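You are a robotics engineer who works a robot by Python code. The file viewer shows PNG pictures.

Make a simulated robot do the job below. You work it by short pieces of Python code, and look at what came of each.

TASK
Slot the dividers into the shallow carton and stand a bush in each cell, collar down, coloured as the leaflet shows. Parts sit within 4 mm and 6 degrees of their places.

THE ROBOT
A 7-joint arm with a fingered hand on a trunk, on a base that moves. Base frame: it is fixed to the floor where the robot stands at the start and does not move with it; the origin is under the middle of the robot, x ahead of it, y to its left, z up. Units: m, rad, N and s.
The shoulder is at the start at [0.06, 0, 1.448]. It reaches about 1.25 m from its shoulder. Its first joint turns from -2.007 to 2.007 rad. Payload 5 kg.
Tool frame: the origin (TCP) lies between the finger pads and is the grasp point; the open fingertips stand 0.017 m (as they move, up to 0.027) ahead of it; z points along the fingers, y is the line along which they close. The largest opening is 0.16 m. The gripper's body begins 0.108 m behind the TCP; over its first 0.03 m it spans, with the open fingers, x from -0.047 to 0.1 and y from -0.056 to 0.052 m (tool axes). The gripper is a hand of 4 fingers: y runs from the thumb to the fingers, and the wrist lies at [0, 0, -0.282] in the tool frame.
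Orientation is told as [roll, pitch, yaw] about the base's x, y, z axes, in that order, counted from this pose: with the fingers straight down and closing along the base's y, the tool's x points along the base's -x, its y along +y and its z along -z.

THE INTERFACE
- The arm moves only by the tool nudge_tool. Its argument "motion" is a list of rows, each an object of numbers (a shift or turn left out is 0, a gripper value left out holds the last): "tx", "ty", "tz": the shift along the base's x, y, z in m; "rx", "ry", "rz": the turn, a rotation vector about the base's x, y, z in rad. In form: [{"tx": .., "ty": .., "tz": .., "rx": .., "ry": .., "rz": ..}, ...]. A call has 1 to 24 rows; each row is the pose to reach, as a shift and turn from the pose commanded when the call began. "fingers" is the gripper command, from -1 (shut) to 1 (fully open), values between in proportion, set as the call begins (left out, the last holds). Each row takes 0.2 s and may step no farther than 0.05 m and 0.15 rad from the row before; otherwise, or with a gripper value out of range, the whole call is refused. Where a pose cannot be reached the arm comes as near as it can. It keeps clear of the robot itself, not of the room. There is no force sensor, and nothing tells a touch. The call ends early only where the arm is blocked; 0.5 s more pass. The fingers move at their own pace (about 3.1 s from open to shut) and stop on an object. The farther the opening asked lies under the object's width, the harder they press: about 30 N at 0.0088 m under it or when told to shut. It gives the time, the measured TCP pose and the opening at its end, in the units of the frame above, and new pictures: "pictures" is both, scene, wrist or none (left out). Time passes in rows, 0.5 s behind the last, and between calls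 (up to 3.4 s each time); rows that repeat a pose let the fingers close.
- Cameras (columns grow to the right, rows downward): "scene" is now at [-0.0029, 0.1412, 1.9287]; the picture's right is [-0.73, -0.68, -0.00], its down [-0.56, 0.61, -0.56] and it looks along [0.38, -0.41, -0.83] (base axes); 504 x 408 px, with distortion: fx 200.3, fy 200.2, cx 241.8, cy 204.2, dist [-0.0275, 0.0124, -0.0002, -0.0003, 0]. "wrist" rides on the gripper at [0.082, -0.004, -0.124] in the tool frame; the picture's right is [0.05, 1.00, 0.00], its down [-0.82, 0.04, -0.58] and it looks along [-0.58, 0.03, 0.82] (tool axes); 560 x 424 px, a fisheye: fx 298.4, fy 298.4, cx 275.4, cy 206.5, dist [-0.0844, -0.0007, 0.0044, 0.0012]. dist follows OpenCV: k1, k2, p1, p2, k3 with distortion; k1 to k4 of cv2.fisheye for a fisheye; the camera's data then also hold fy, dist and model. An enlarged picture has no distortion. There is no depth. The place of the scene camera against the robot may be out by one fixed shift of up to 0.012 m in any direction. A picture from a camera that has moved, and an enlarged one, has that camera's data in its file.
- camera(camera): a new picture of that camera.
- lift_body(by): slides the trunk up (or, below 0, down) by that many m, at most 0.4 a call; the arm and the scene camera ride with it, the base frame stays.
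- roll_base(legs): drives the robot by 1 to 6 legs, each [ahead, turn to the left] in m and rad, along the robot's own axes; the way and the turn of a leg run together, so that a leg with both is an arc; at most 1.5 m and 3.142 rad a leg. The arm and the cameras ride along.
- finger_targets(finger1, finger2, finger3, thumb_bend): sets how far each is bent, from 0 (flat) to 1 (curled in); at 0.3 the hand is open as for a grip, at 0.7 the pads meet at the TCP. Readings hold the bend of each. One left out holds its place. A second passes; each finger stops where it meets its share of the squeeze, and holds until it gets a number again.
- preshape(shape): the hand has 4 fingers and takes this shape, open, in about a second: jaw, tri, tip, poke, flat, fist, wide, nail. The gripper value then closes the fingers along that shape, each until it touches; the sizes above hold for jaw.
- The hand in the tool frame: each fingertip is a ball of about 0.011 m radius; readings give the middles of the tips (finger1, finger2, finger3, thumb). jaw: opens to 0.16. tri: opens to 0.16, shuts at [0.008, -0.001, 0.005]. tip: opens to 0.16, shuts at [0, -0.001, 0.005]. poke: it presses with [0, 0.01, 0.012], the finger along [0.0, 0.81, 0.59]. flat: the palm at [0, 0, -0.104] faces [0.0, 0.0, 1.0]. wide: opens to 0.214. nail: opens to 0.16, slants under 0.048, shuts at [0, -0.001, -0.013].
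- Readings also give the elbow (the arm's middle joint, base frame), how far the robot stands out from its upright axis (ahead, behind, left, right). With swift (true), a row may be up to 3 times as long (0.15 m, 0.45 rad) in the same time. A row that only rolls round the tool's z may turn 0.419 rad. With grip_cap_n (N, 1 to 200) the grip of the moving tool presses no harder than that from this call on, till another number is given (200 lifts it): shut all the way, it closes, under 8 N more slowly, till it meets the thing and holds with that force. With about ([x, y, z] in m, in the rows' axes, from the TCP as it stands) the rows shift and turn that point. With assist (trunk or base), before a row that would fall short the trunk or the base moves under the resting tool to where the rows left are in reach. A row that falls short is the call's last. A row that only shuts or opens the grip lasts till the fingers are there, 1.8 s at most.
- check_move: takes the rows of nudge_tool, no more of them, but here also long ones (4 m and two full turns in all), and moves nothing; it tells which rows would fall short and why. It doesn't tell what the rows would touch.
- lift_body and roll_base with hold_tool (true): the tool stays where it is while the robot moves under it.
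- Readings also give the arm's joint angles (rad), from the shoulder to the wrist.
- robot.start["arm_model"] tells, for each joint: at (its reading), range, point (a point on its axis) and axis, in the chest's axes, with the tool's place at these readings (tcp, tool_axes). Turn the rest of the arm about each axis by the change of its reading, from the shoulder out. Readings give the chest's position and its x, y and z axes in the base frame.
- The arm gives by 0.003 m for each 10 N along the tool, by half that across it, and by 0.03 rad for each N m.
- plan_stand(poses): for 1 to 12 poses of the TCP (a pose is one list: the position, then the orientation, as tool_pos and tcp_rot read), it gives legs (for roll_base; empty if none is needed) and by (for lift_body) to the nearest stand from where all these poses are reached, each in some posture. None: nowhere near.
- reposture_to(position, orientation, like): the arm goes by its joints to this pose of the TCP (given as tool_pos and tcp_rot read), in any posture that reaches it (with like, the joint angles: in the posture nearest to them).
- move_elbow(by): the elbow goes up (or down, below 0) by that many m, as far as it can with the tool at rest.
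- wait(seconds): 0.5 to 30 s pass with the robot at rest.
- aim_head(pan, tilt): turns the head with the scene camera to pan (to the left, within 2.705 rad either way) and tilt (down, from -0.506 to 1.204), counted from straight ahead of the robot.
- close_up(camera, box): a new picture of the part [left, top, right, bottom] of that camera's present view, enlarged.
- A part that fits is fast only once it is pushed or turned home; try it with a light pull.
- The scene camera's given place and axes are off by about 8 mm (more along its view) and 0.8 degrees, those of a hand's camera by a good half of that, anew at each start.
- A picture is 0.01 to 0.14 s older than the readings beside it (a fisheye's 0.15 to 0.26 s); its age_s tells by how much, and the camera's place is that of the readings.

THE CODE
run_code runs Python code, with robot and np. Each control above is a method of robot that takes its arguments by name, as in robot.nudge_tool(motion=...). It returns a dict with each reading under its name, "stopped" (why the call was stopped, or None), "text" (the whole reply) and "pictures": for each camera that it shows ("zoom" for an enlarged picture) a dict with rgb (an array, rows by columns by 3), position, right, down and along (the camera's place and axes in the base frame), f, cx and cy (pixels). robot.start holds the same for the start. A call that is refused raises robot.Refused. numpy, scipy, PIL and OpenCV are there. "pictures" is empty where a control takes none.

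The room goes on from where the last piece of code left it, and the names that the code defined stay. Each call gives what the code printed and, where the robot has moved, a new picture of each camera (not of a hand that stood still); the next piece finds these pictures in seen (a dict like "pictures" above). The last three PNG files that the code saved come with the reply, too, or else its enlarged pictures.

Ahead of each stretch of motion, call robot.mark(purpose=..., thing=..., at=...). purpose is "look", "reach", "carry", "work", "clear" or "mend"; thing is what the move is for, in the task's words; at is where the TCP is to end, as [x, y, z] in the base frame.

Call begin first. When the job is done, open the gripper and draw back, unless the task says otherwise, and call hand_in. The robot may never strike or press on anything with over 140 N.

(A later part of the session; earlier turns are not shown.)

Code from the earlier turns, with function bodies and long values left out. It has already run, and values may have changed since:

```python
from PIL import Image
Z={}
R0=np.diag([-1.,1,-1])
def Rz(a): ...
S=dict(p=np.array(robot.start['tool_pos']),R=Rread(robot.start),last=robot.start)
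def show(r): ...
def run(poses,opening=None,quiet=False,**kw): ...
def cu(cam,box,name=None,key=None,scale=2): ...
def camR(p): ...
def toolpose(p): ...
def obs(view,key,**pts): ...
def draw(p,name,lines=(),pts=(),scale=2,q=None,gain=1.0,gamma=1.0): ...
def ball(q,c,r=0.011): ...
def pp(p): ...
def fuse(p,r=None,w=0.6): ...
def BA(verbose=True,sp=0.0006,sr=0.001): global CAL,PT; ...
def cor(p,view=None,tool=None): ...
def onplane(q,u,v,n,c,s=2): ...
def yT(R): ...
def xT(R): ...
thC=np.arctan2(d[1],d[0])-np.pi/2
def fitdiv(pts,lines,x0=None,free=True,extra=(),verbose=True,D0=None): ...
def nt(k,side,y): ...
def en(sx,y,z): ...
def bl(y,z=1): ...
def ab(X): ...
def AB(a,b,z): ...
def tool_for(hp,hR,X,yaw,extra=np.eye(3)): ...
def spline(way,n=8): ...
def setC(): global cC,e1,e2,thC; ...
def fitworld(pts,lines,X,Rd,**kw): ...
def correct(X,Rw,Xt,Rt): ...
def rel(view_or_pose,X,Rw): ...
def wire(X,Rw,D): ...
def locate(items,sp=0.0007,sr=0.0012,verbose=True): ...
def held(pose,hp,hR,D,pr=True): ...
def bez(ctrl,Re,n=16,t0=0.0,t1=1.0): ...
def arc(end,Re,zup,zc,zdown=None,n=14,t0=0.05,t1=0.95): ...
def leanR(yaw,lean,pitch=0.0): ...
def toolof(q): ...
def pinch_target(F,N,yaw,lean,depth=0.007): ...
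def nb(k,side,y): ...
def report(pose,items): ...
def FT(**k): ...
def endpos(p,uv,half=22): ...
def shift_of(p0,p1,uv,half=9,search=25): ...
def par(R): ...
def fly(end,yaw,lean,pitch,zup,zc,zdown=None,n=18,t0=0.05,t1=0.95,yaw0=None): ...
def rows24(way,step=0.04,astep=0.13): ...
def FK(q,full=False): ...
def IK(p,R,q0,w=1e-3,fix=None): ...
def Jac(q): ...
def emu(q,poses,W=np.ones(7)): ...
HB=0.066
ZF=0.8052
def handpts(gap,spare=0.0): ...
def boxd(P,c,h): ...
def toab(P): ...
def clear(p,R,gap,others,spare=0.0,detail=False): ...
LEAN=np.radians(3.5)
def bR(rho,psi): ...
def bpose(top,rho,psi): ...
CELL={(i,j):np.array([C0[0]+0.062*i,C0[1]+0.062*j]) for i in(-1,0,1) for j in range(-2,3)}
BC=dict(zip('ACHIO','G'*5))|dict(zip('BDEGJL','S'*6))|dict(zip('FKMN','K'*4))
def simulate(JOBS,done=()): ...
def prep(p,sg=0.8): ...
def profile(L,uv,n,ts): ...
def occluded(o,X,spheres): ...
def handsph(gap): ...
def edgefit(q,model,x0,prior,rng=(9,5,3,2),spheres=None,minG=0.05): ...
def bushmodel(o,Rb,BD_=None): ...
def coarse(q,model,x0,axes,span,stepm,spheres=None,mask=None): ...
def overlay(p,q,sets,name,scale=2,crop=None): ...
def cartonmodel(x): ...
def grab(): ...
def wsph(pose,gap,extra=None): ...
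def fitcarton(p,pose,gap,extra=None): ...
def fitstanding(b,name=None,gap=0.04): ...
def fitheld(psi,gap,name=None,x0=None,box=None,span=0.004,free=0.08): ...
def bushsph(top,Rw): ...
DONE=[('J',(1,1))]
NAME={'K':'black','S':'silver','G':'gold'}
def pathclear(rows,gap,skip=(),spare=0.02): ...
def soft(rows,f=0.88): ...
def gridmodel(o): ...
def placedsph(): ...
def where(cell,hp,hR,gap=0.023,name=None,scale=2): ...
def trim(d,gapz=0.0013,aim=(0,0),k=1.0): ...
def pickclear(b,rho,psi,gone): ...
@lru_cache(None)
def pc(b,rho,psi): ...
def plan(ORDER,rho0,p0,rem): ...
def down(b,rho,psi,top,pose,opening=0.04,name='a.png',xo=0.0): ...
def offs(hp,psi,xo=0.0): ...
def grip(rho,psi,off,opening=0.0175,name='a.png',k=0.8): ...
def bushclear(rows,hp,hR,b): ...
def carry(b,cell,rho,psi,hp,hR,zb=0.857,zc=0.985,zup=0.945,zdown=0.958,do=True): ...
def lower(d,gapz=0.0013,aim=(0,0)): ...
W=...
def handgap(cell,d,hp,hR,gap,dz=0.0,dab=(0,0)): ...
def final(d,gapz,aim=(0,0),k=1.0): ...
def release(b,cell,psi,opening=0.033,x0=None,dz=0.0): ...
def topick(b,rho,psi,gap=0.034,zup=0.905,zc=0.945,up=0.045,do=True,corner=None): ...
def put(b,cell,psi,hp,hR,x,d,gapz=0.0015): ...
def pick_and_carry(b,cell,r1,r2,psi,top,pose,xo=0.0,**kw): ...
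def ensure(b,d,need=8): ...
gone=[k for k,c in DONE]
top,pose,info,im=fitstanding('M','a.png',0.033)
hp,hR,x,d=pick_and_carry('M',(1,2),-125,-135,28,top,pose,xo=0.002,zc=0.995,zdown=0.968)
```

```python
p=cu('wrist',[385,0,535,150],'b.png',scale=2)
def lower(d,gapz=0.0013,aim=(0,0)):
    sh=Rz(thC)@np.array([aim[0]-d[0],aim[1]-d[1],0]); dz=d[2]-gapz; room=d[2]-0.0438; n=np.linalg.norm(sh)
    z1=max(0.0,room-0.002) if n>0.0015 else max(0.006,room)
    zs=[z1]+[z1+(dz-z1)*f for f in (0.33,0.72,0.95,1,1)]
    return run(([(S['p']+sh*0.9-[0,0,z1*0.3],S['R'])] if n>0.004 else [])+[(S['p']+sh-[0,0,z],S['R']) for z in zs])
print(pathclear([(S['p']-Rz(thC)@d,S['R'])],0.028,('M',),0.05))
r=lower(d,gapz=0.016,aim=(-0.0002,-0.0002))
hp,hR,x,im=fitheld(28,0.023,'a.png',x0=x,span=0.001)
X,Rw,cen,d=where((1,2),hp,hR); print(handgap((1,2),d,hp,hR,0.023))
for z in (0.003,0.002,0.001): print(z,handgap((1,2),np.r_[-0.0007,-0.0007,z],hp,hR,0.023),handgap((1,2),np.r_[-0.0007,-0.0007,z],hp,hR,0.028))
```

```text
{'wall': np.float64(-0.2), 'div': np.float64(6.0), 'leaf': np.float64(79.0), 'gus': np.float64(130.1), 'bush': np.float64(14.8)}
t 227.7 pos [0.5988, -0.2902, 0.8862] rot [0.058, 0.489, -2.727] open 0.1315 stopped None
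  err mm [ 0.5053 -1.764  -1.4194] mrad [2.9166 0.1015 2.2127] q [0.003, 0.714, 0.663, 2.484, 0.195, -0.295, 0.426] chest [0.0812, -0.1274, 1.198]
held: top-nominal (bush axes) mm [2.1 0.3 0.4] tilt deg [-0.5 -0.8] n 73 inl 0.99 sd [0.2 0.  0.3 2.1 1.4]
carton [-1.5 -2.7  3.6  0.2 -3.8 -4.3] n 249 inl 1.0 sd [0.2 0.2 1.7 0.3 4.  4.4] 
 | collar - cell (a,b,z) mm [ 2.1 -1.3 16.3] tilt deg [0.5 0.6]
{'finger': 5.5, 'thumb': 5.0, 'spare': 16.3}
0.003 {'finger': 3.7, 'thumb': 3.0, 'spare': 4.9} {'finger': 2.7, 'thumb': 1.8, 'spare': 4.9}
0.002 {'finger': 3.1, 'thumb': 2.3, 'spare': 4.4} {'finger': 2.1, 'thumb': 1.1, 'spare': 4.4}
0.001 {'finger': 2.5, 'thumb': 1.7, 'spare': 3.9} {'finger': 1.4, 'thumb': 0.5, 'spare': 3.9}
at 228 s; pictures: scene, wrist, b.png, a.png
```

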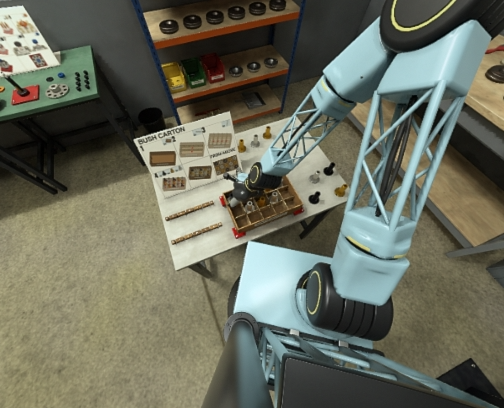

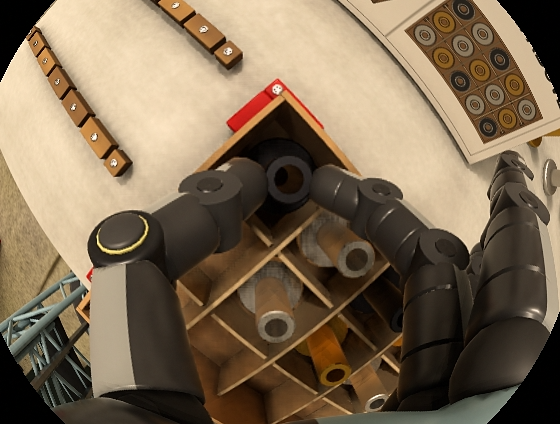

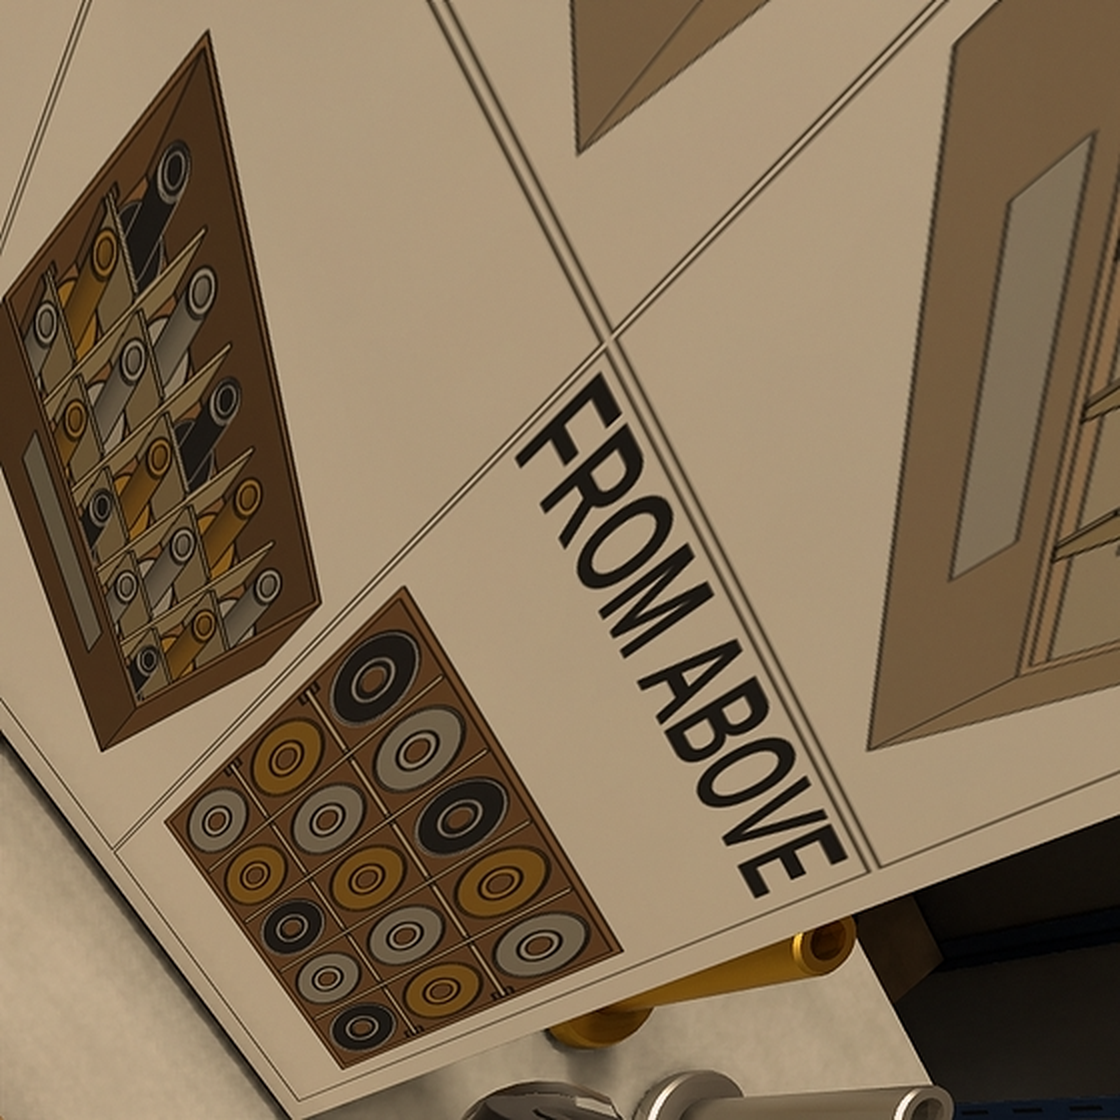

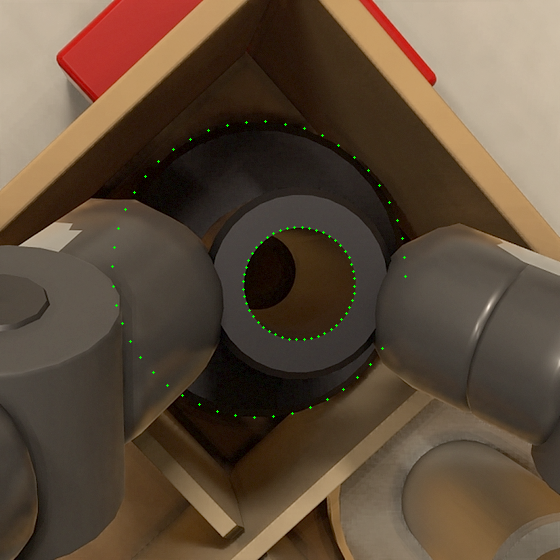

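```python
r=run(final(d,0.0026,(-0.0007,-0.0008)))
hp,hR,x,im=fitheld(28,0.023,'a.png',x0=x,span=0.001)
X,Rw,cen,d=where((1,2),hp,hR); print(handgap((1,2),d,hp,hR,0.023),handgap((1,2),d,hp,hR,0.028))
```

```text
t 228.6 pos [0.5961, -0.2897, 0.8738] rot [0.058, 0.489, -2.727] open 0.1315 stopped None
  err mm [ 0.2021 -2.8722 -0.1526] mrad [2.9166 0.1015 2.2127] q [0.005, 0.754, 0.66, 2.482, 0.213, -0.33, 0.389] chest [0.0811, -0.1271, 1.1978]
held: top-nominal (bush axes) mm [2.1 0.3 0.5] tilt deg [-0.6 -0.7] n 73 inl 0.86 sd [0.2 0.  0.3 2.4 1.4]
carton [-0.5 -3.   4.9  1.1 -3.6 -4.6] n 230 inl 1.0 sd [0.2 0.2 1.8 0.3 3.9 4.4] 
 | collar - cell (a,b,z) mm [-0.8 -0.7  2.5] tilt deg [0.4 0.6]
{'finger': 3.7, 'thumb': 2.6, 'spare': 4.4} {'finger': 2.6, 'thumb': 1.4, 'spare': 4.4}
at 229 s; pictures: scene, wrist, a.png
```

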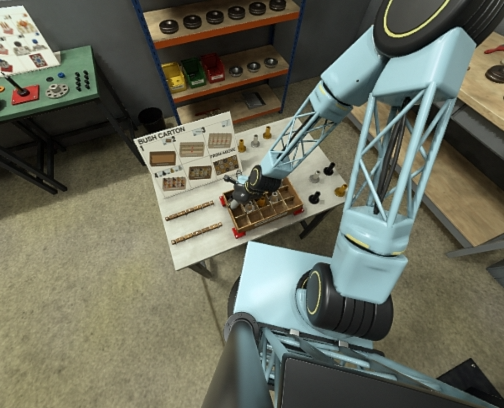

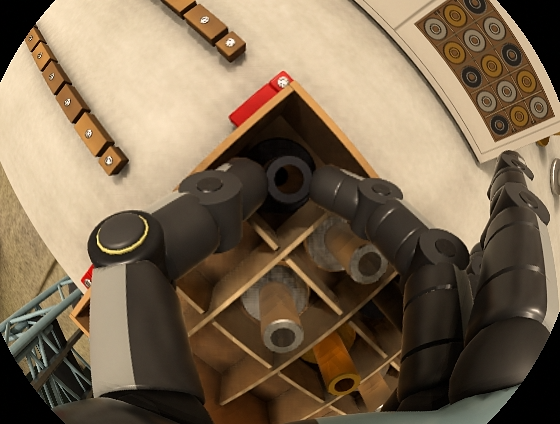

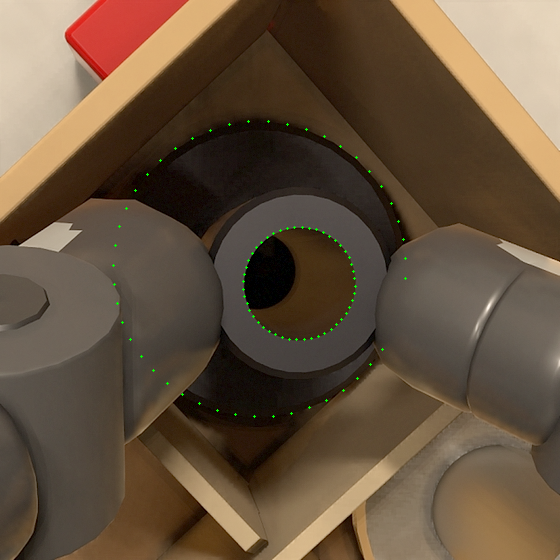

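```python
d=release('M',(1,2),28,0.0268,x0=x,dz=0.0006)
gone=[k for k,c in DONE]
for ps in (25,27,29): print(ps,[(r1,round(pickclear('A',r1,ps,gone)[0]*1000),pickclear('A',r1,ps,gone)[1]) for r1 in (-125,-120,-115,-110,-100,-90)],{k:round(float(v*1000),1) for k,v in clear(*bpose(AB(*CELL[(0,2)],ZF+HB),-90,ps),0.033,[np.r_[CELL[c],ZF+HB] for c in ((1,2),(1,1),(0,1))],0.03,True).items()})
for r1 in (-120,-110,-100): rows=topick('A',r1,27,gap=0.03,corner=(1,2),do=False)
```

```text
t 229.8 pos [0.597, -0.2886, 0.8711] rot [0.062, 0.488, -2.727] open 0.0266 stopped None
  err mm [ 1.1021 -1.7722 -2.2526] mrad [-0.7196 -0.4047  0.3361] q [0.003, 0.757, 0.66, 2.484, 0.213, -0.333, 0.389] chest [0.0811, -0.1273, 1.1978]
[0.05, 0.65, 0.0, 0.64] [[0.03, 0.1205, -0.0112], [-0.0006, 0.0205, 0.005], [-0.0299, 0.1271, -0.0155], [0.0004, -0.0255, 0.0041]]
held: top-nominal (bush axes) mm [2.4 0.7 1.3] tilt deg [-0.2 -0.2] n 75 inl 0.95 sd [0.2 0.  0.3 1.7 1.2]
carton [ 0.1 -2.1  4.1  0.5 -5.1 -5.3] n 227 inl 1.0 sd [0.2 0.2 1.8 0.3 3.9 4.5] 
 | collar - cell (a,b,z) mm [-0.5  0.2  0.1] tilt deg [ 0.3 -0.1]
25 [(-125, 14, 'leaf'), (-120, 13, 'leaf'), (-115, 12, 'leaf'), (-110, 12, 'leaf'), (-100, 11, 'leaf'), (-90, 11, 'leaf')] {'wall': 6.4, 'div': 3.8, 'leaf': 97.1, 'gus': 166.2, 'bush': 5.4}
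27 [(-125, 16, 'bush'), (-120, 16, 'leaf'), (-115, 16, 'leaf'), (-110, 16, 'leaf'), (-100, 16, 'leaf'), (-90, 16, 'leaf')] {'wall': 5.8, 'div': 3.8, 'leaf': 96.4, 'gus': 166.2, 'bush': 5.2}
29 [(-125, 15, 'bush'), (-120, 20, 'leaf'), (-115, 20, 'leaf'), (-110, 20, 'leaf'), (-100, 21, 'leaf'), (-90, 22, 'leaf')] {'wall': 4.3, 'div': 3.9, 'leaf': 95.6, 'gus': 166.1, 'bush': 5.1}
14 rows; clear {'wall': 17.9, 'div': 42.1, 'leaf': 0.4, 'gus': 31.2, 'bush': 23.5} q end [0.02 0.95 0.56 1.57 0.01 0.54 0.19] max|q7| 0.41 min q4 1.57
14 rows; clear {'wall': 17.9, 'div': 42.2, 'leaf': -1.7, 'gus': 34.3, 'bush': 23.5} q end [ 0.05  1.    0.62  1.5  -0.07  0.66  0.08] max|q7| 0.41 min q4 1.5
14 rows; clear {'wall': 18.1, 'div': 42.4, 'leaf': -9.6, 'gus': 33.3, 'bush': 23.6} q end [ 0.07  1.05  0.67  1.42 -0.13  0.79 -0.04] max|q7| 0.41 min q4 1.42
at 230 s; pictures: scene, wrist, b.png
```

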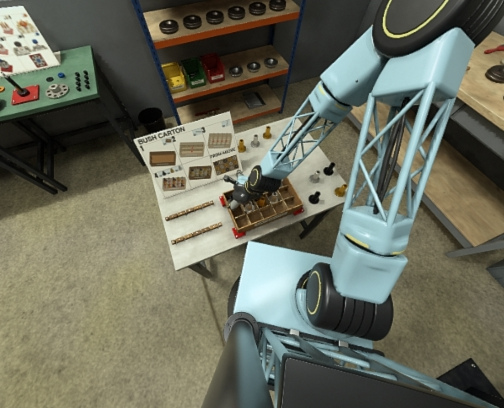

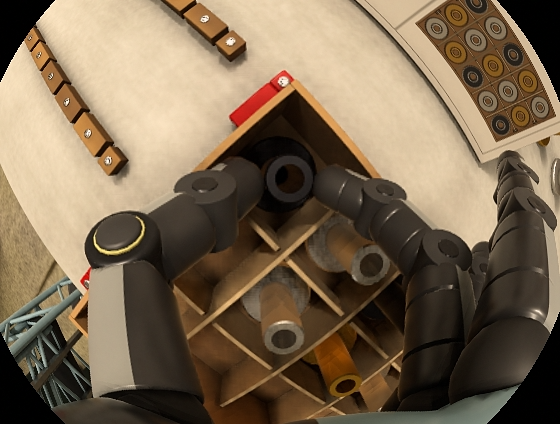

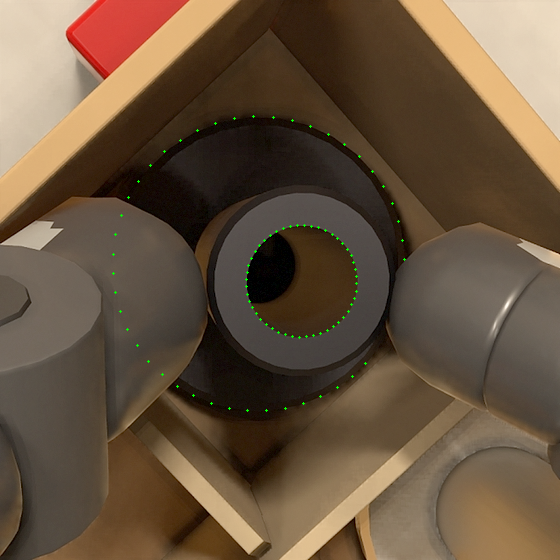

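```python
def boxedges(c,h,ax=np.eye(3)):
    P=[]
    for k in range(3):
        o=[i for i in range(3) if i!=k]
        for s1 in (1,-1):
            for s2 in (1,-1):
                for t in np.linspace(-1,1,40):
                    v=np.zeros(3); v[k]=t; v[o[0]]=s1; v[o[1]]=s2; P.append(ax@(np.array(c)+v*h))
    return np.array(P)
u_=np.array([0.5,0,0.866]); n_=np.array([0.866,0,-0.5]); ax=np.stack([u_,[0,1,0],n_],1)
LP=np.array([AB(*(v+[0.21,0.006,0.803])) for v in boxedges([0.155,0.21,0],np.array([0.157,0.21,0.004]),ax)]); GP=np.array([AB(*v) for v in boxedges([0.35,0.23,0.85],np.array([0.05,0.2,0.06]))])
ims=[]
for k in ('wB','w1','wC'):
    p=Z[k]; q=cor(p); ims.append(overlay(p,q,[(q,LP,'lime'),(q,GP,'red')],None,2))
W=Image.new('RGB',(sum(i.width for i in ims[:2]),ims[0].height)); W.paste(ims[0],(0,0)); W.paste(ims[1],(ims[0].width,0)); W.save('a.png')
p=cu('scene',[200,105,300,190],'b.png')
```

```text
Traceback (most recent call last):
  File "code130", line 14, in <module>
    p=Z[k]; q=cor(p); ims.append(overlay(p,q,[(q,LP,'lime'),(q,GP,'red')],None,2))
              ~~~^^^
  File "code17", line 71, in cor
    tp,Rt=tool if tool is not None else VP[view] if view in VP else fuse(p)
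                                                                    ~~~~^^^
  File "code17", line 7, in fuse
    r=r or p['read']; a,b=toolpose(p); pr=np.array(r['tool_pos']); Rr=Rread(r)
           ~^^^^^^^^
KeyError: 'read'
at 230 s; pictures: none, as the robot has not moved
```

```python
ims=[]
for k in ('wB','w1','wC'):
    p=Z[k]; q=cor(p,tool=toolpose(p)); ims.append(overlay(p,q,[(q,LP,'lime'),(q,GP,'red')],None,2))
W=Image.new('RGB',(ims[0].width+ims[2].width,ims[0].height)); W.paste(ims[0],(0,0)); W.paste(ims[2],(ims[0].width,0)); W.save('a.png')
p=cu('scene',[200,105,300,190],'b.png')
```

```text
at 230 s; pictures: b.png
```

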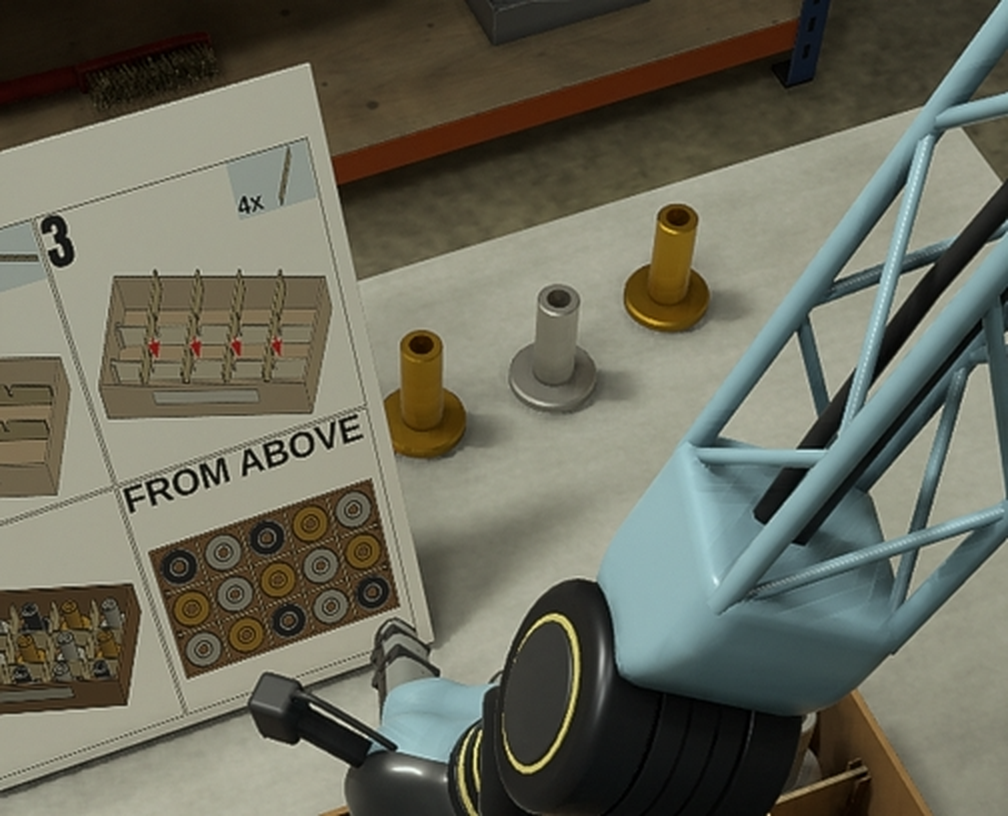

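View /tmp/a.png

```text
The path /tmp/a.png does not exist. Please provide a valid path.
```

```python
W.save('c.png'); import os; print(os.getcwd())
```

```text
/workdir/runs/start0
at 230 s; pictures: none, as the robot has not moved
```

```python
ims[0].save('a.png'); ims[2].save('b.png')
```

```text
at 230 s; pictures: a.png, b.png
```

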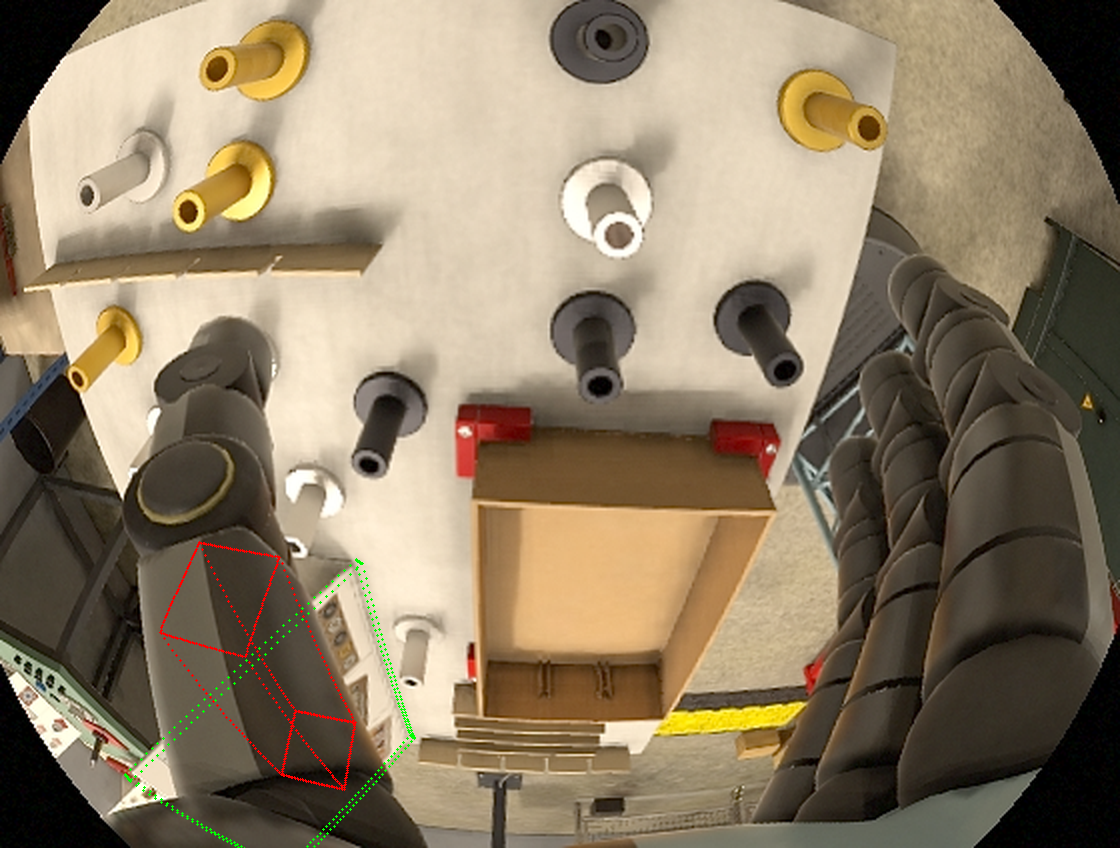

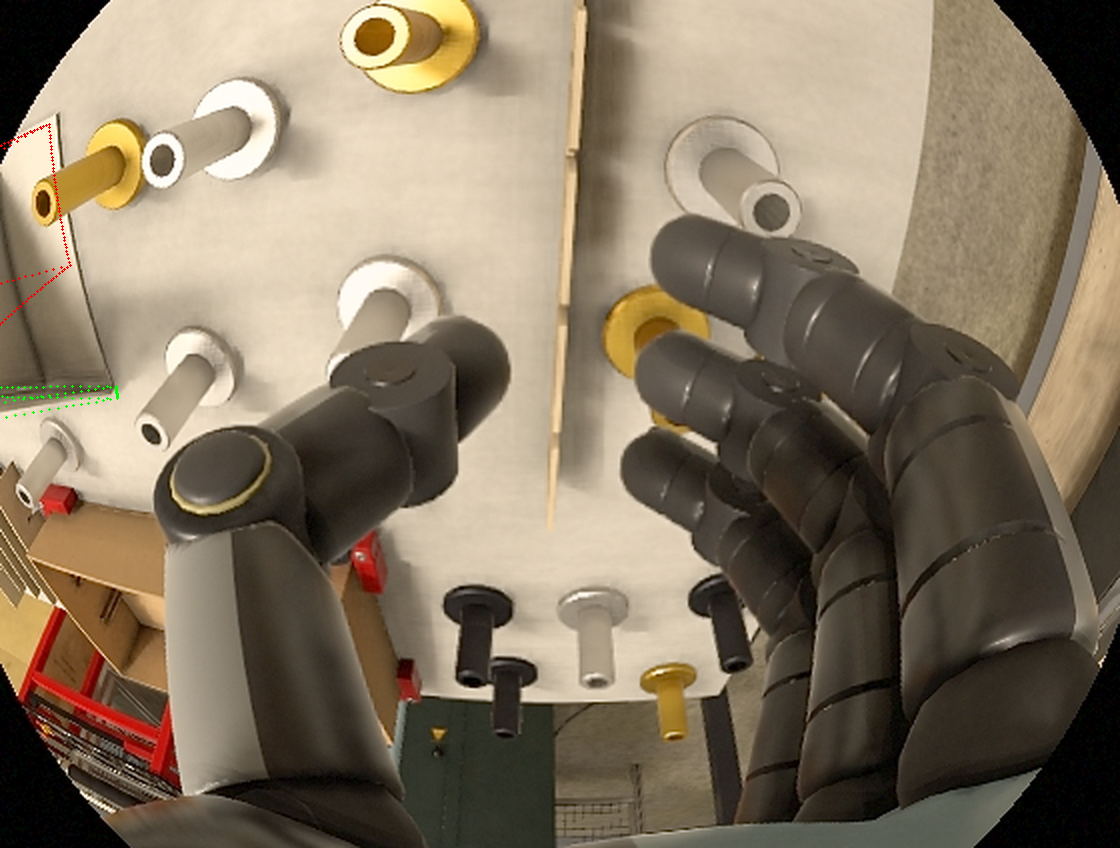

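```python
def bowed(way,bow,s=None):
    if bow is None: return way
    s=S['p'] if s is None else s; e=way[-1][0]; L=(e-s)[:2]; B=Rz(thC)@np.array([bow[0],bow[1],0]); out=[]
    for p,R in way:
        t=np.clip((p-s)[:2]@L/(L@L),0,1); out.append((p+B*4*t*(1-t),R))
    return out
def topick(b,rho,psi,gap=0.034,zup=0.905,zc=0.945,up=0.045,do=True,corner=None,bow=None):
    gp,gR=bpose(PT[b],rho,psi); yaw=thC+np.radians(rho); pre=[]; keep=S['p'].copy()
    if corner:
        inw=Rz(thC)@np.array([-corner[0],-np.sign(corner[1]),0])/2**0.5
        pre=[(keep+inw*0.0015+[0,0,0.002],S['R']),(keep+inw*0.004+[0,0,0.012],S['R'])]; S['p']=pre[-1][0]
    try: rows=pre+soft(rows24(bowed(fly(gp+[0,0,up],yaw,LEAN*np.cos(np.radians(psi)),np.radians(psi),zup,zc,None),bow),0.04,0.125))
    finally: S['p']=keep
    Q=emu(S['last']['joint angles'],rows); pcl=pathclear(rows[len(pre):],gap); print(len(rows),'rows; clear',{k:float(v) for k,v in pcl.items()},'q end',np.round(Q[-1],2),'max|q7|',np.abs(Q[:,6]).max().round(2),'min q4',Q[:,3].min().round(2))
    if not do: return rows
    assert min(pcl.values())>4 and pcl['leaf']>12 and np.abs(Q[:,6]).max()<2.9
    robot.mark(purpose='reach',thing=NAME[BC[b]]+' bush',at=[float(v) for v in gp])
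    r=run(rows,0.030 if corner else None); S['yaw']=yaw; return r
for bw in ((0,-0.03),(0,-0.05),(-0.02,-0.06)):
    rows=topick('A',-115,28,gap=0.03,corner=(1,2),do=False,bow=bw); print([round(float(clear(p,R,0.03,[],0.02,True)['leaf'])*1000) for p,R in rows])
```

```text
14 rows; clear {'wall': 18.3, 'div': 42.3, 'leaf': 15.4, 'gus': 45.7, 'bush': 23.5} q end [ 0.07  0.99  0.62  1.54 -0.05  0.6   0.14] max|q7| 0.41 min q4 1.54
[85, 91, 101, 83, 59, 37, 30, 39, 23, 15, 19, 17, 15, 16]
14 rows; clear {'wall': 18.9, 'div': 42.6, 'leaf': 15.5, 'gus': 54.8, 'bush': 23.6} q end [ 0.07  0.99  0.63  1.54 -0.07  0.6   0.15] max|q7| 0.41 min q4 1.54
[85, 91, 101, 85, 63, 47, 46, 50, 40, 29, 29, 19, 16, 16]
15 rows; clear {'wall': 17.6, 'div': 41.4, 'leaf': 15.5, 'gus': 54.8, 'bush': 22.9} q end [ 0.08  1.    0.64  1.54 -0.08  0.6   0.16] max|q7| 0.41 min q4 1.54
[85, 91, 101, 91, 75, 64, 61, 68, 59, 52, 37, 35, 20, 16, 16]
at 230 s; pictures: none, as the robot has not moved
```

```python
r=topick('A',-115,28,gap=0.03,corner=(1,2),bow=(-0.01,-0.055))
top,pose,info,im=fitstanding('A','a.png',0.03)
p=cu('scene',[200,95,300,180],'b.png')
```

```text
15 rows; clear {'wall': 17.2, 'div': 41.1, 'leaf': 15.5, 'gus': 54.8, 'bush': 22.7} q end [ 0.07  1.    0.64  1.54 -0.08  0.6   0.16] max|q7| 0.41 min q4 1.54
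t 233.3 pos [0.8102, -0.5631, 0.9084] rot [0.061, 0.485, -2.381] open 0.0302 stopped None
  err mm [ 1.5376 -2.2021 -2.1796] mrad [-1.9701  2.155  -2.261 ] q [0.061, 0.998, 0.618, 1.532, -0.056, 0.593, 0.145] chest [0.0809, -0.1273, 1.1978]
A seen minus stored mm [-0.7 -0.9  0.8] n 83 inl 1.0
at 233 s; pictures: scene, wrist, a.png, b.png
```

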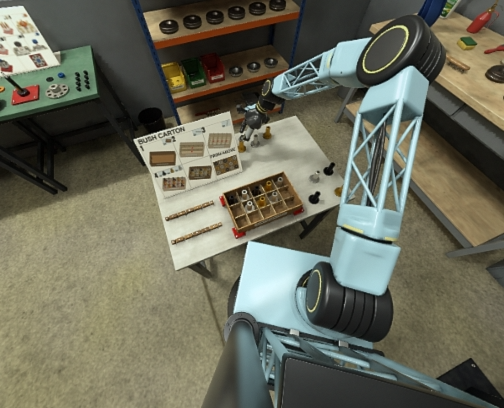

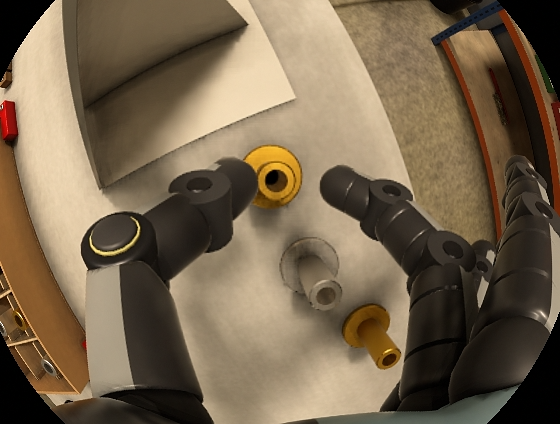

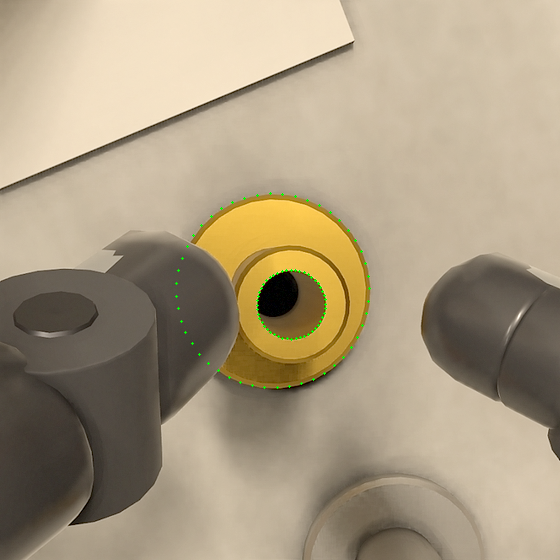

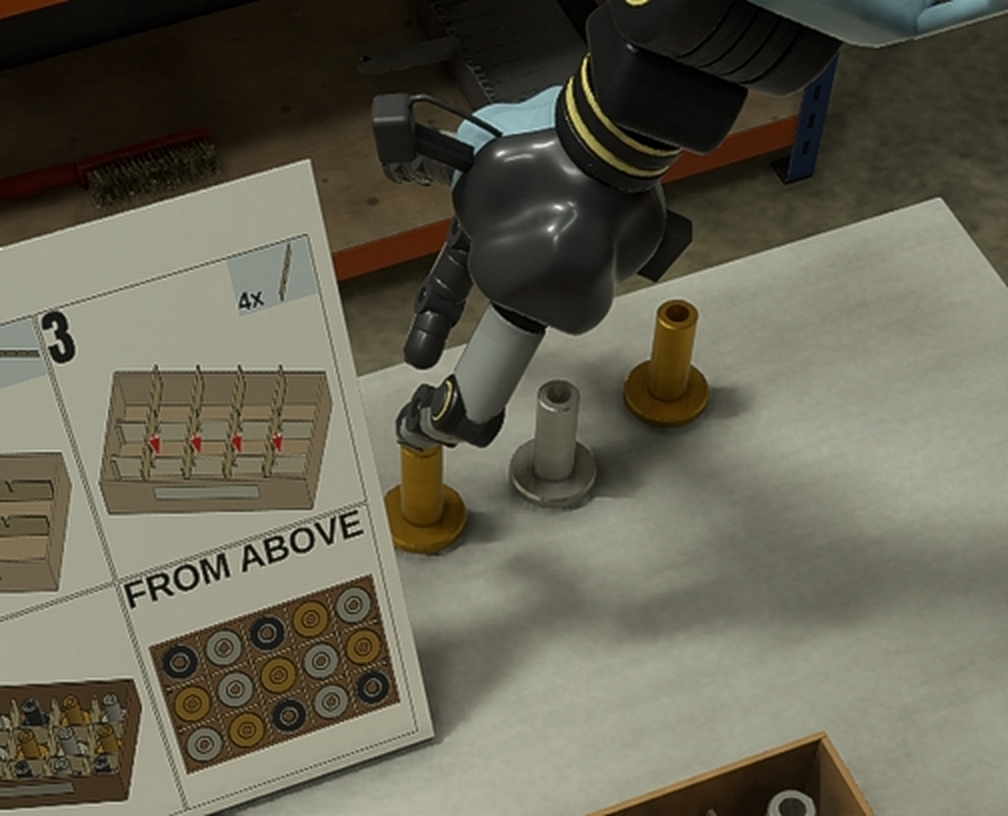

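```python
def carry(b,cell,rho,psi,hp,hR,zb=0.857,zc=0.985,zup=0.945,zdown=0.958,do=True,bow=None,t0=0.05):
    inw=np.array([-cell[0]*0.004,-(abs(cell[1])==2)*np.sign(cell[1])*0.004])
    R=bR(rho,psi); yaw=thC+np.radians(rho); p=AB(*(CELL[cell]+inw),zb)-R@R0@(hp+hR[:,2]*HB)
    rows=soft(rows24(bowed(fly(p,yaw,LEAN*np.cos(np.radians(psi)),np.radians(psi),zup,zc,zdown,t0=t0),bow),0.035,0.12),0.92)
    Q=emu(S['last']['joint angles'],rows); hc=pathclear(rows,0.023,(b,)); bc=bushclear(rows,hp,hR,b)
    print(len(rows),'rows; hand',{k:float(v) for k,v in hc.items()},'collar',bc,'q end',np.round(Q[-1],2),'max|q7|',np.abs(Q[:,6]).max().round(2))
    if not do: return rows
    assert min(hc.values())>8 and hc['leaf']>12 and min(bc)>6 and np.abs(Q[:,6]).max()<2.9
    robot.mark(purpose='carry',thing=NAME[BC[b]]+' bush',at=[float(v) for v in p-[0,0,zb-ZF]])
    r=run(rows+(rows[-1:] if len(rows)!=24 else [])); S['yaw']=yaw; print(r['bend'])
    return r
off=down('A',-115,28,top,pose,name='b.png')
assert abs(off[0])<0.0035 and abs(off[1])<0.004 and abs(off[2])<0.004, off
hp,hR,x,im=grip(-115,28,off-[0,0,0.001])
for bw in ((-0.02,-0.06),(-0.03,-0.08),(-0.04,-0.1)):
    rows=carry('A',(0,2),-90,28,hp,hR,zc=0.985,zdown=0.966,do=False,bow=bw,t0=0.3); print([round(float(clear(p,R,0.023,[],0.02,True)['leaf'])*1000) for p,R in rows])
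```

```text
t 234.4 pos [0.8064, -0.5615, 0.8668] rot [0.058, 0.492, -2.378] open 0.0407 stopped None
  err mm [-0.0345 -1.5474 -2.532 ] mrad [ 3.2571  0.5455 -0.719 ] q [0.061, 1.056, 0.607, 1.532, -0.065, 0.552, 0.117] chest [0.0811, -0.1275, 1.1977]
held: top-nominal (bush axes) mm [0.8 1.9 1.7] tilt deg [-0.2 -0.2] n 81 inl 1.0 sd [0.1 0.  0.2 1.3 1. ]
t 235.7 pos [0.8075, -0.5617, 0.8663] rot [0.058, 0.492, -2.378] open 0.0227 stopped None
  err mm [-0.446  -1.031  -2.4445] mrad [ 3.2571  0.5455 -0.719 ] q [0.056, 1.059, 0.606, 1.524, -0.065, 0.555, 0.117] chest [0.0812, -0.1273, 1.1977]
[0.1, 0.67, 0.08, 0.64]
t 236.6 tips [[0.0298, 0.1202, -0.0105], [-0.0001, 0.0181, 0.0048], [-0.0303, 0.1263, -0.0159], [-0.0004, -0.022, 0.003]] [0.05, 0.67, 0.0, 0.64] None
tips apart 0.0401
held: top-nominal (bush axes) mm [-0.5  0.3 -0.2] tilt deg [-0.2 -0.2] n 72 inl 1.0 sd [0.2 0.  0.3 1.8 1.1]
18 rows; hand {'wall': 39.6, 'div': 55.7, 'leaf': 15.9, 'gus': 56.4, 'bush': 45.3} collar (18.9, 7.5) q end [ 0.26  0.71  0.84  2.42 -0.07  0.23 -0.09] max|q7| 0.15
[16, 17, 32, 37, 46, 60, 66, 54, 52, 63, 83, 100, 116, 132, 144, 129, 122, 122]
19 rows; hand {'wall': 39.6, 'div': 55.7, 'leaf': 15.9, 'gus': 56.4, 'bush': 45.3} collar (19.2, 7.5) q end [ 0.26  0.71  0.84  2.42 -0.06  0.23 -0.1 ] max|q7| 0.15
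[16, 17, 31, 43, 53, 72, 83, 78, 73, 74, 83, 98, 112, 124, 136, 144, 128, 122, 122]
19 rows; hand {'wall': 39.6, 'div': 55.7, 'leaf': 15.9, 'gus': 56.4, 'bush': 45.3} collar (18.4, 7.5) q end [ 0.26  0.71  0.84  2.42 -0.06  0.23 -0.1 ] max|q7| 0.14
[16, 17, 35, 49, 64, 85, 100, 99, 94, 93, 98, 108, 121, 128, 138, 144, 129, 122, 122]
at 237 s; pictures: scene, wrist, b.png, a.png
```

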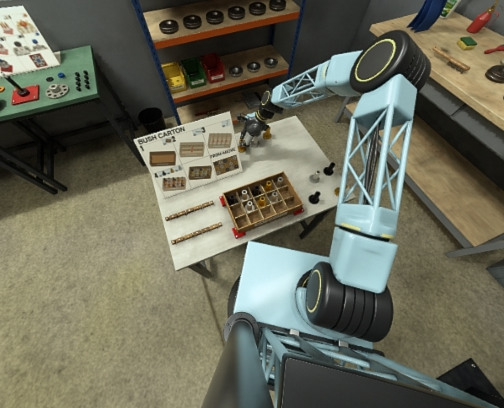

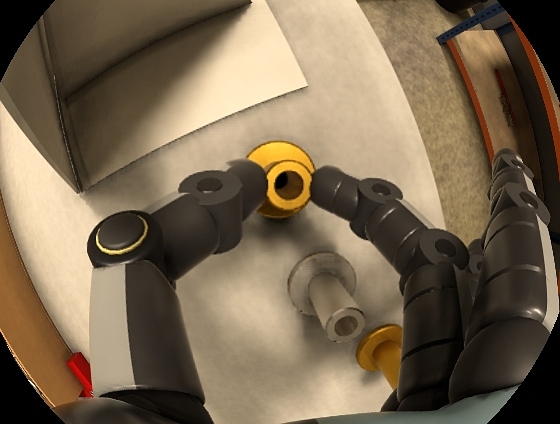

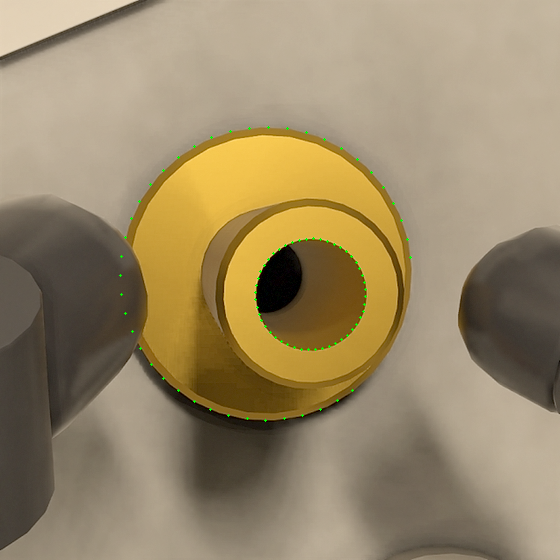

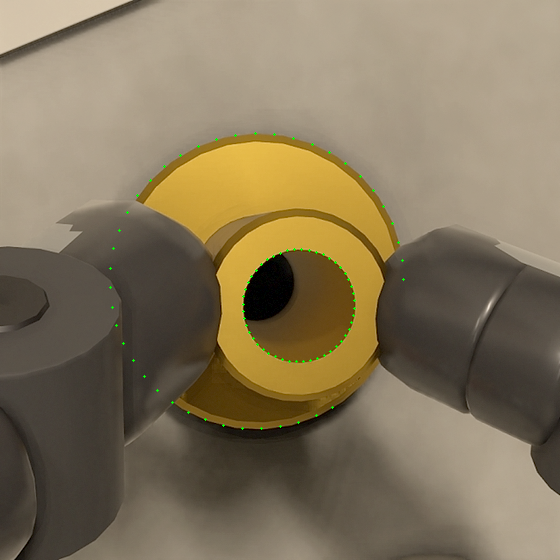

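```python
r=carry('A',(0,2),-90,28,hp,hR,zc=0.985,zdown=0.966,bow=(-0.025,-0.07),t0=0.3)
hp,hR,x,im=fitheld(28,0.023,'a.png')
X,Rw,cen,d=where((0,2),hp,hR)
ensure('A',d) if False else None
for sp in (0.0,0.05): print(sp,pathclear([(S['p']-Rz(thC)@d+[0,0,0.001],S['R'])],0.031,('A',),sp))
```

```text
18 rows; hand {'wall': 39.6, 'div': 55.7, 'leaf': 15.9, 'gus': 56.4, 'bush': 45.3} collar (18.5, 7.5) q end [ 0.26  0.71  0.84  2.42 -0.07  0.23 -0.1 ] max|q7| 0.14
t 240.6 pos [0.5411, -0.2685, 0.9194] rot [0.06, 0.488, -1.946] open 0.1306 stopped None
  err mm [-0.3858  0.1175 -1.8509] mrad [ 0.42    0.8503 -3.1244] q [0.26, 0.719, 0.845, 2.423, -0.108, 0.222, -0.056] chest [0.0795, -0.1261, 1.1991]
[0.05, 0.67, 0.0, 0.64]
held: top-nominal (bush axes) mm [-0.5  0.4 -0.3] tilt deg [-0.4 -0.3] n 73 inl 1.0 sd [0.2 0.  0.2 1.8 1.1]
carton [-0.2 -2.2 -3.8  0.5 -3.2  4.5] n 388 inl 0.98 sd [0.2 0.1 1.3 0.2 2.7 4.4] 
 | collar - cell (a,b,z) mm [-1.6 -3.6 49.9] tilt deg [-0.5  0.1]
0.0 {'wall': np.float64(10.6), 'div': np.float64(6.6), 'leaf': np.float64(95.0), 'gus': np.float64(161.9), 'bush': np.float64(7.0)}
0.05 {'wall': np.float64(5.3), 'div': np.float64(6.6), 'leaf': np.float64(97.4), 'gus': np.float64(167.2), 'bush': np.float64(7.0)}
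at 241 s; pictures: scene, wrist, a.png
```

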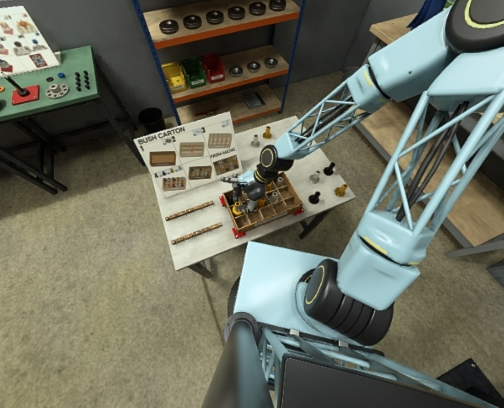

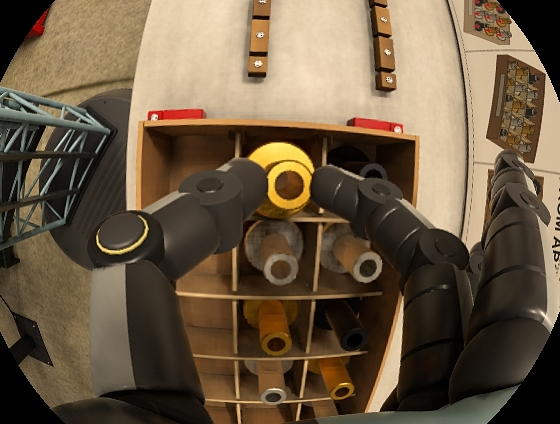

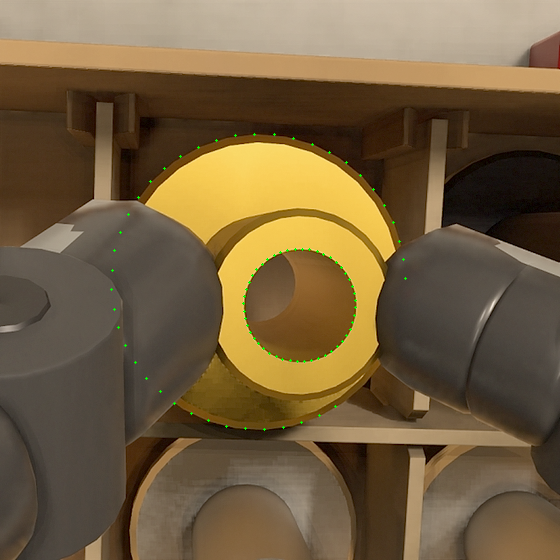

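```python
hp,hR,x,d=put('A',(0,2),28,hp,hR,x,d,gapz=0.0015)
```

```text
t 241.9 pos [0.5465, -0.2674, 0.8703] rot [0.06, 0.488, -1.946] open 0.1306 stopped None
  err mm [ 2.1511 -1.5212 -2.5364] mrad [ 0.42    0.8503 -3.1244] q [0.166, 0.813, 0.735, 2.395, -0.145, 0.136, -0.066] chest [0.0797, -0.1263, 1.1991]
held: top-nominal (bush axes) mm [-0.5  0.4 -0.2] tilt deg [-0.3 -0.5] n 74 inl 1.0 sd [0.2 0.  0.2 1.6 1.1]
moved in the pinch mm 0.1
carton [-0.4 -2.1 -5.6 -0.5 -0.8 -5.1] n 270 inl 0.96 sd [0.2 0.1 1.4 0.3 3.4 4.3] 
 | collar - cell (a,b,z) mm [ 2.9 -1.   1.5] tilt deg [0.1 0.4]
{'finger': 19.0, 'thumb': 18.1, 'spare': 6.2}
at 242 s; pictures: scene, wrist, a.png
```

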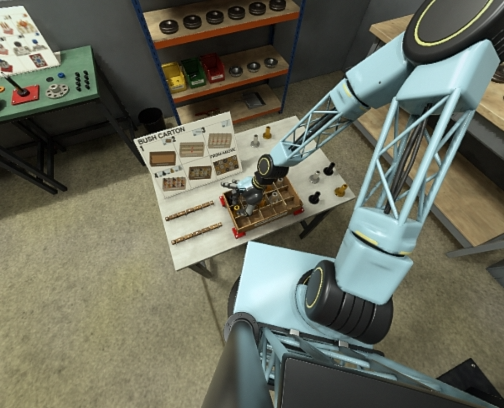

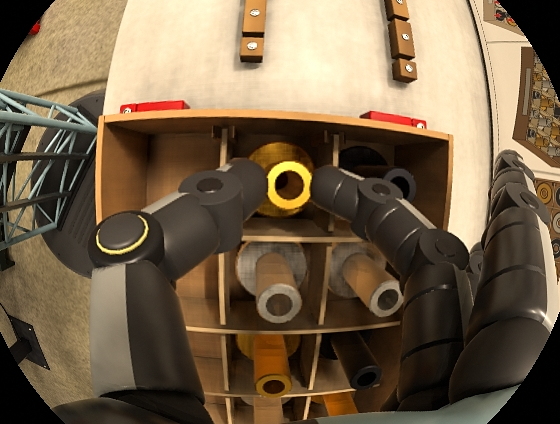

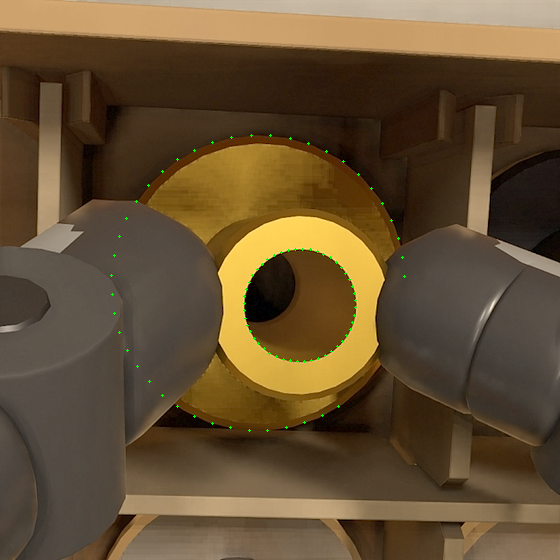

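```python
def trim(d,gapz=0.0013,aim=(0,0),k=1.0):
    sh=Rz(thC)@np.array([(aim[0]-d[0])*k,(aim[1]-d[1])*k,gapz-d[2]])
    return run([(S['p']+sh*[1,1,0.3],S['R']),(S['p']+sh,S['R']),(S['p']+sh,S['R'])])
r=trim(d,0.0015)
hp,hR,x,im=fitheld(28,0.023,'a.png',x0=x,span=0.001)
X,Rw,cen,d=where((0,2),hp,hR)
assert np.hypot(*d[:2])<0.0023
d=release('A',(0,2),28,0.032,x0=x)
assert np.hypot(*d[:2])<0.0025 and abs(d[2])<0.0025
rows=topick('C',-90,0,do=False,zup=0.91,zc=0.955,bow=(-0.02,-0.03))
```

```text
t 242.6 pos [0.5441, -0.2649, 0.8712] rot [0.058, 0.487, -1.945] open 0.1306 stopped None
  err mm [ 1.9886 -1.0636 -1.5991] mrad [ 0.1321  2.8607 -1.1881] q [0.166, 0.81, 0.733, 2.405, -0.145, 0.127, -0.065] chest [0.0796, -0.1262, 1.199]
held: top-nominal (bush axes) mm [-0.5  0.4 -0.2] tilt deg [-0.3 -0.3] n 73 inl 1.0 sd [0.2 0.  0.2 1.8 1. ]
carton [-0.2 -2.3 -1.2  1.2 -8.6  2.8] n 288 inl 0.98 sd [0.2 0.1 1.4 0.2 2.7 4. ] 
 | collar - cell (a,b,z) mm [-0.   0.9  1.7] tilt deg [-0.3 -0.2]
t 244.1 pos [0.5442, -0.2649, 0.8711] rot [0.058, 0.487, -1.945] open 0.0309 stopped None
  err mm [ 2.0886 -1.0636 -1.6991] mrad [ 0.1321  2.8607 -1.1881] q [0.166, 0.812, 0.733, 2.403, -0.145, 0.127, -0.065] chest [0.0796, -0.1262, 1.1991]
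[0.06, 0.63, 0.01, 0.62] [[0.0312, 0.1179, -0.0092], [0.0004, 0.0246, 0.0067], [-0.03, 0.1249, -0.0151], [0.0001, -0.0277, 0.0044]]
held: top-nominal (bush axes) mm [-0.2  0.5  1.2] tilt deg [-0.1 -0. ] n 78 inl 1.0 sd [0.1 0.  0.2 1.4 1. ]
carton [-0.5 -1.8 -1.6  1.  -8.9  2.3] n 293 inl 0.98 sd [0.2 0.1 1.4 0.2 2.7 4. ] 
 | collar - cell (a,b,z) mm [0.3 1.2 0.4] tilt deg [-0.1 -0.5]
17 rows; clear {'wall': 19.8, 'div': 30.1, 'leaf': 35.5, 'gus': 77.9, 'bush': 13.6} q end [-0.08  1.05  0.42  1.18 -0.43  0.93 -0.06] max|q7| 0.08 min q4 1.18
at 244 s; pictures: scene, wrist, a.png, b.png
```

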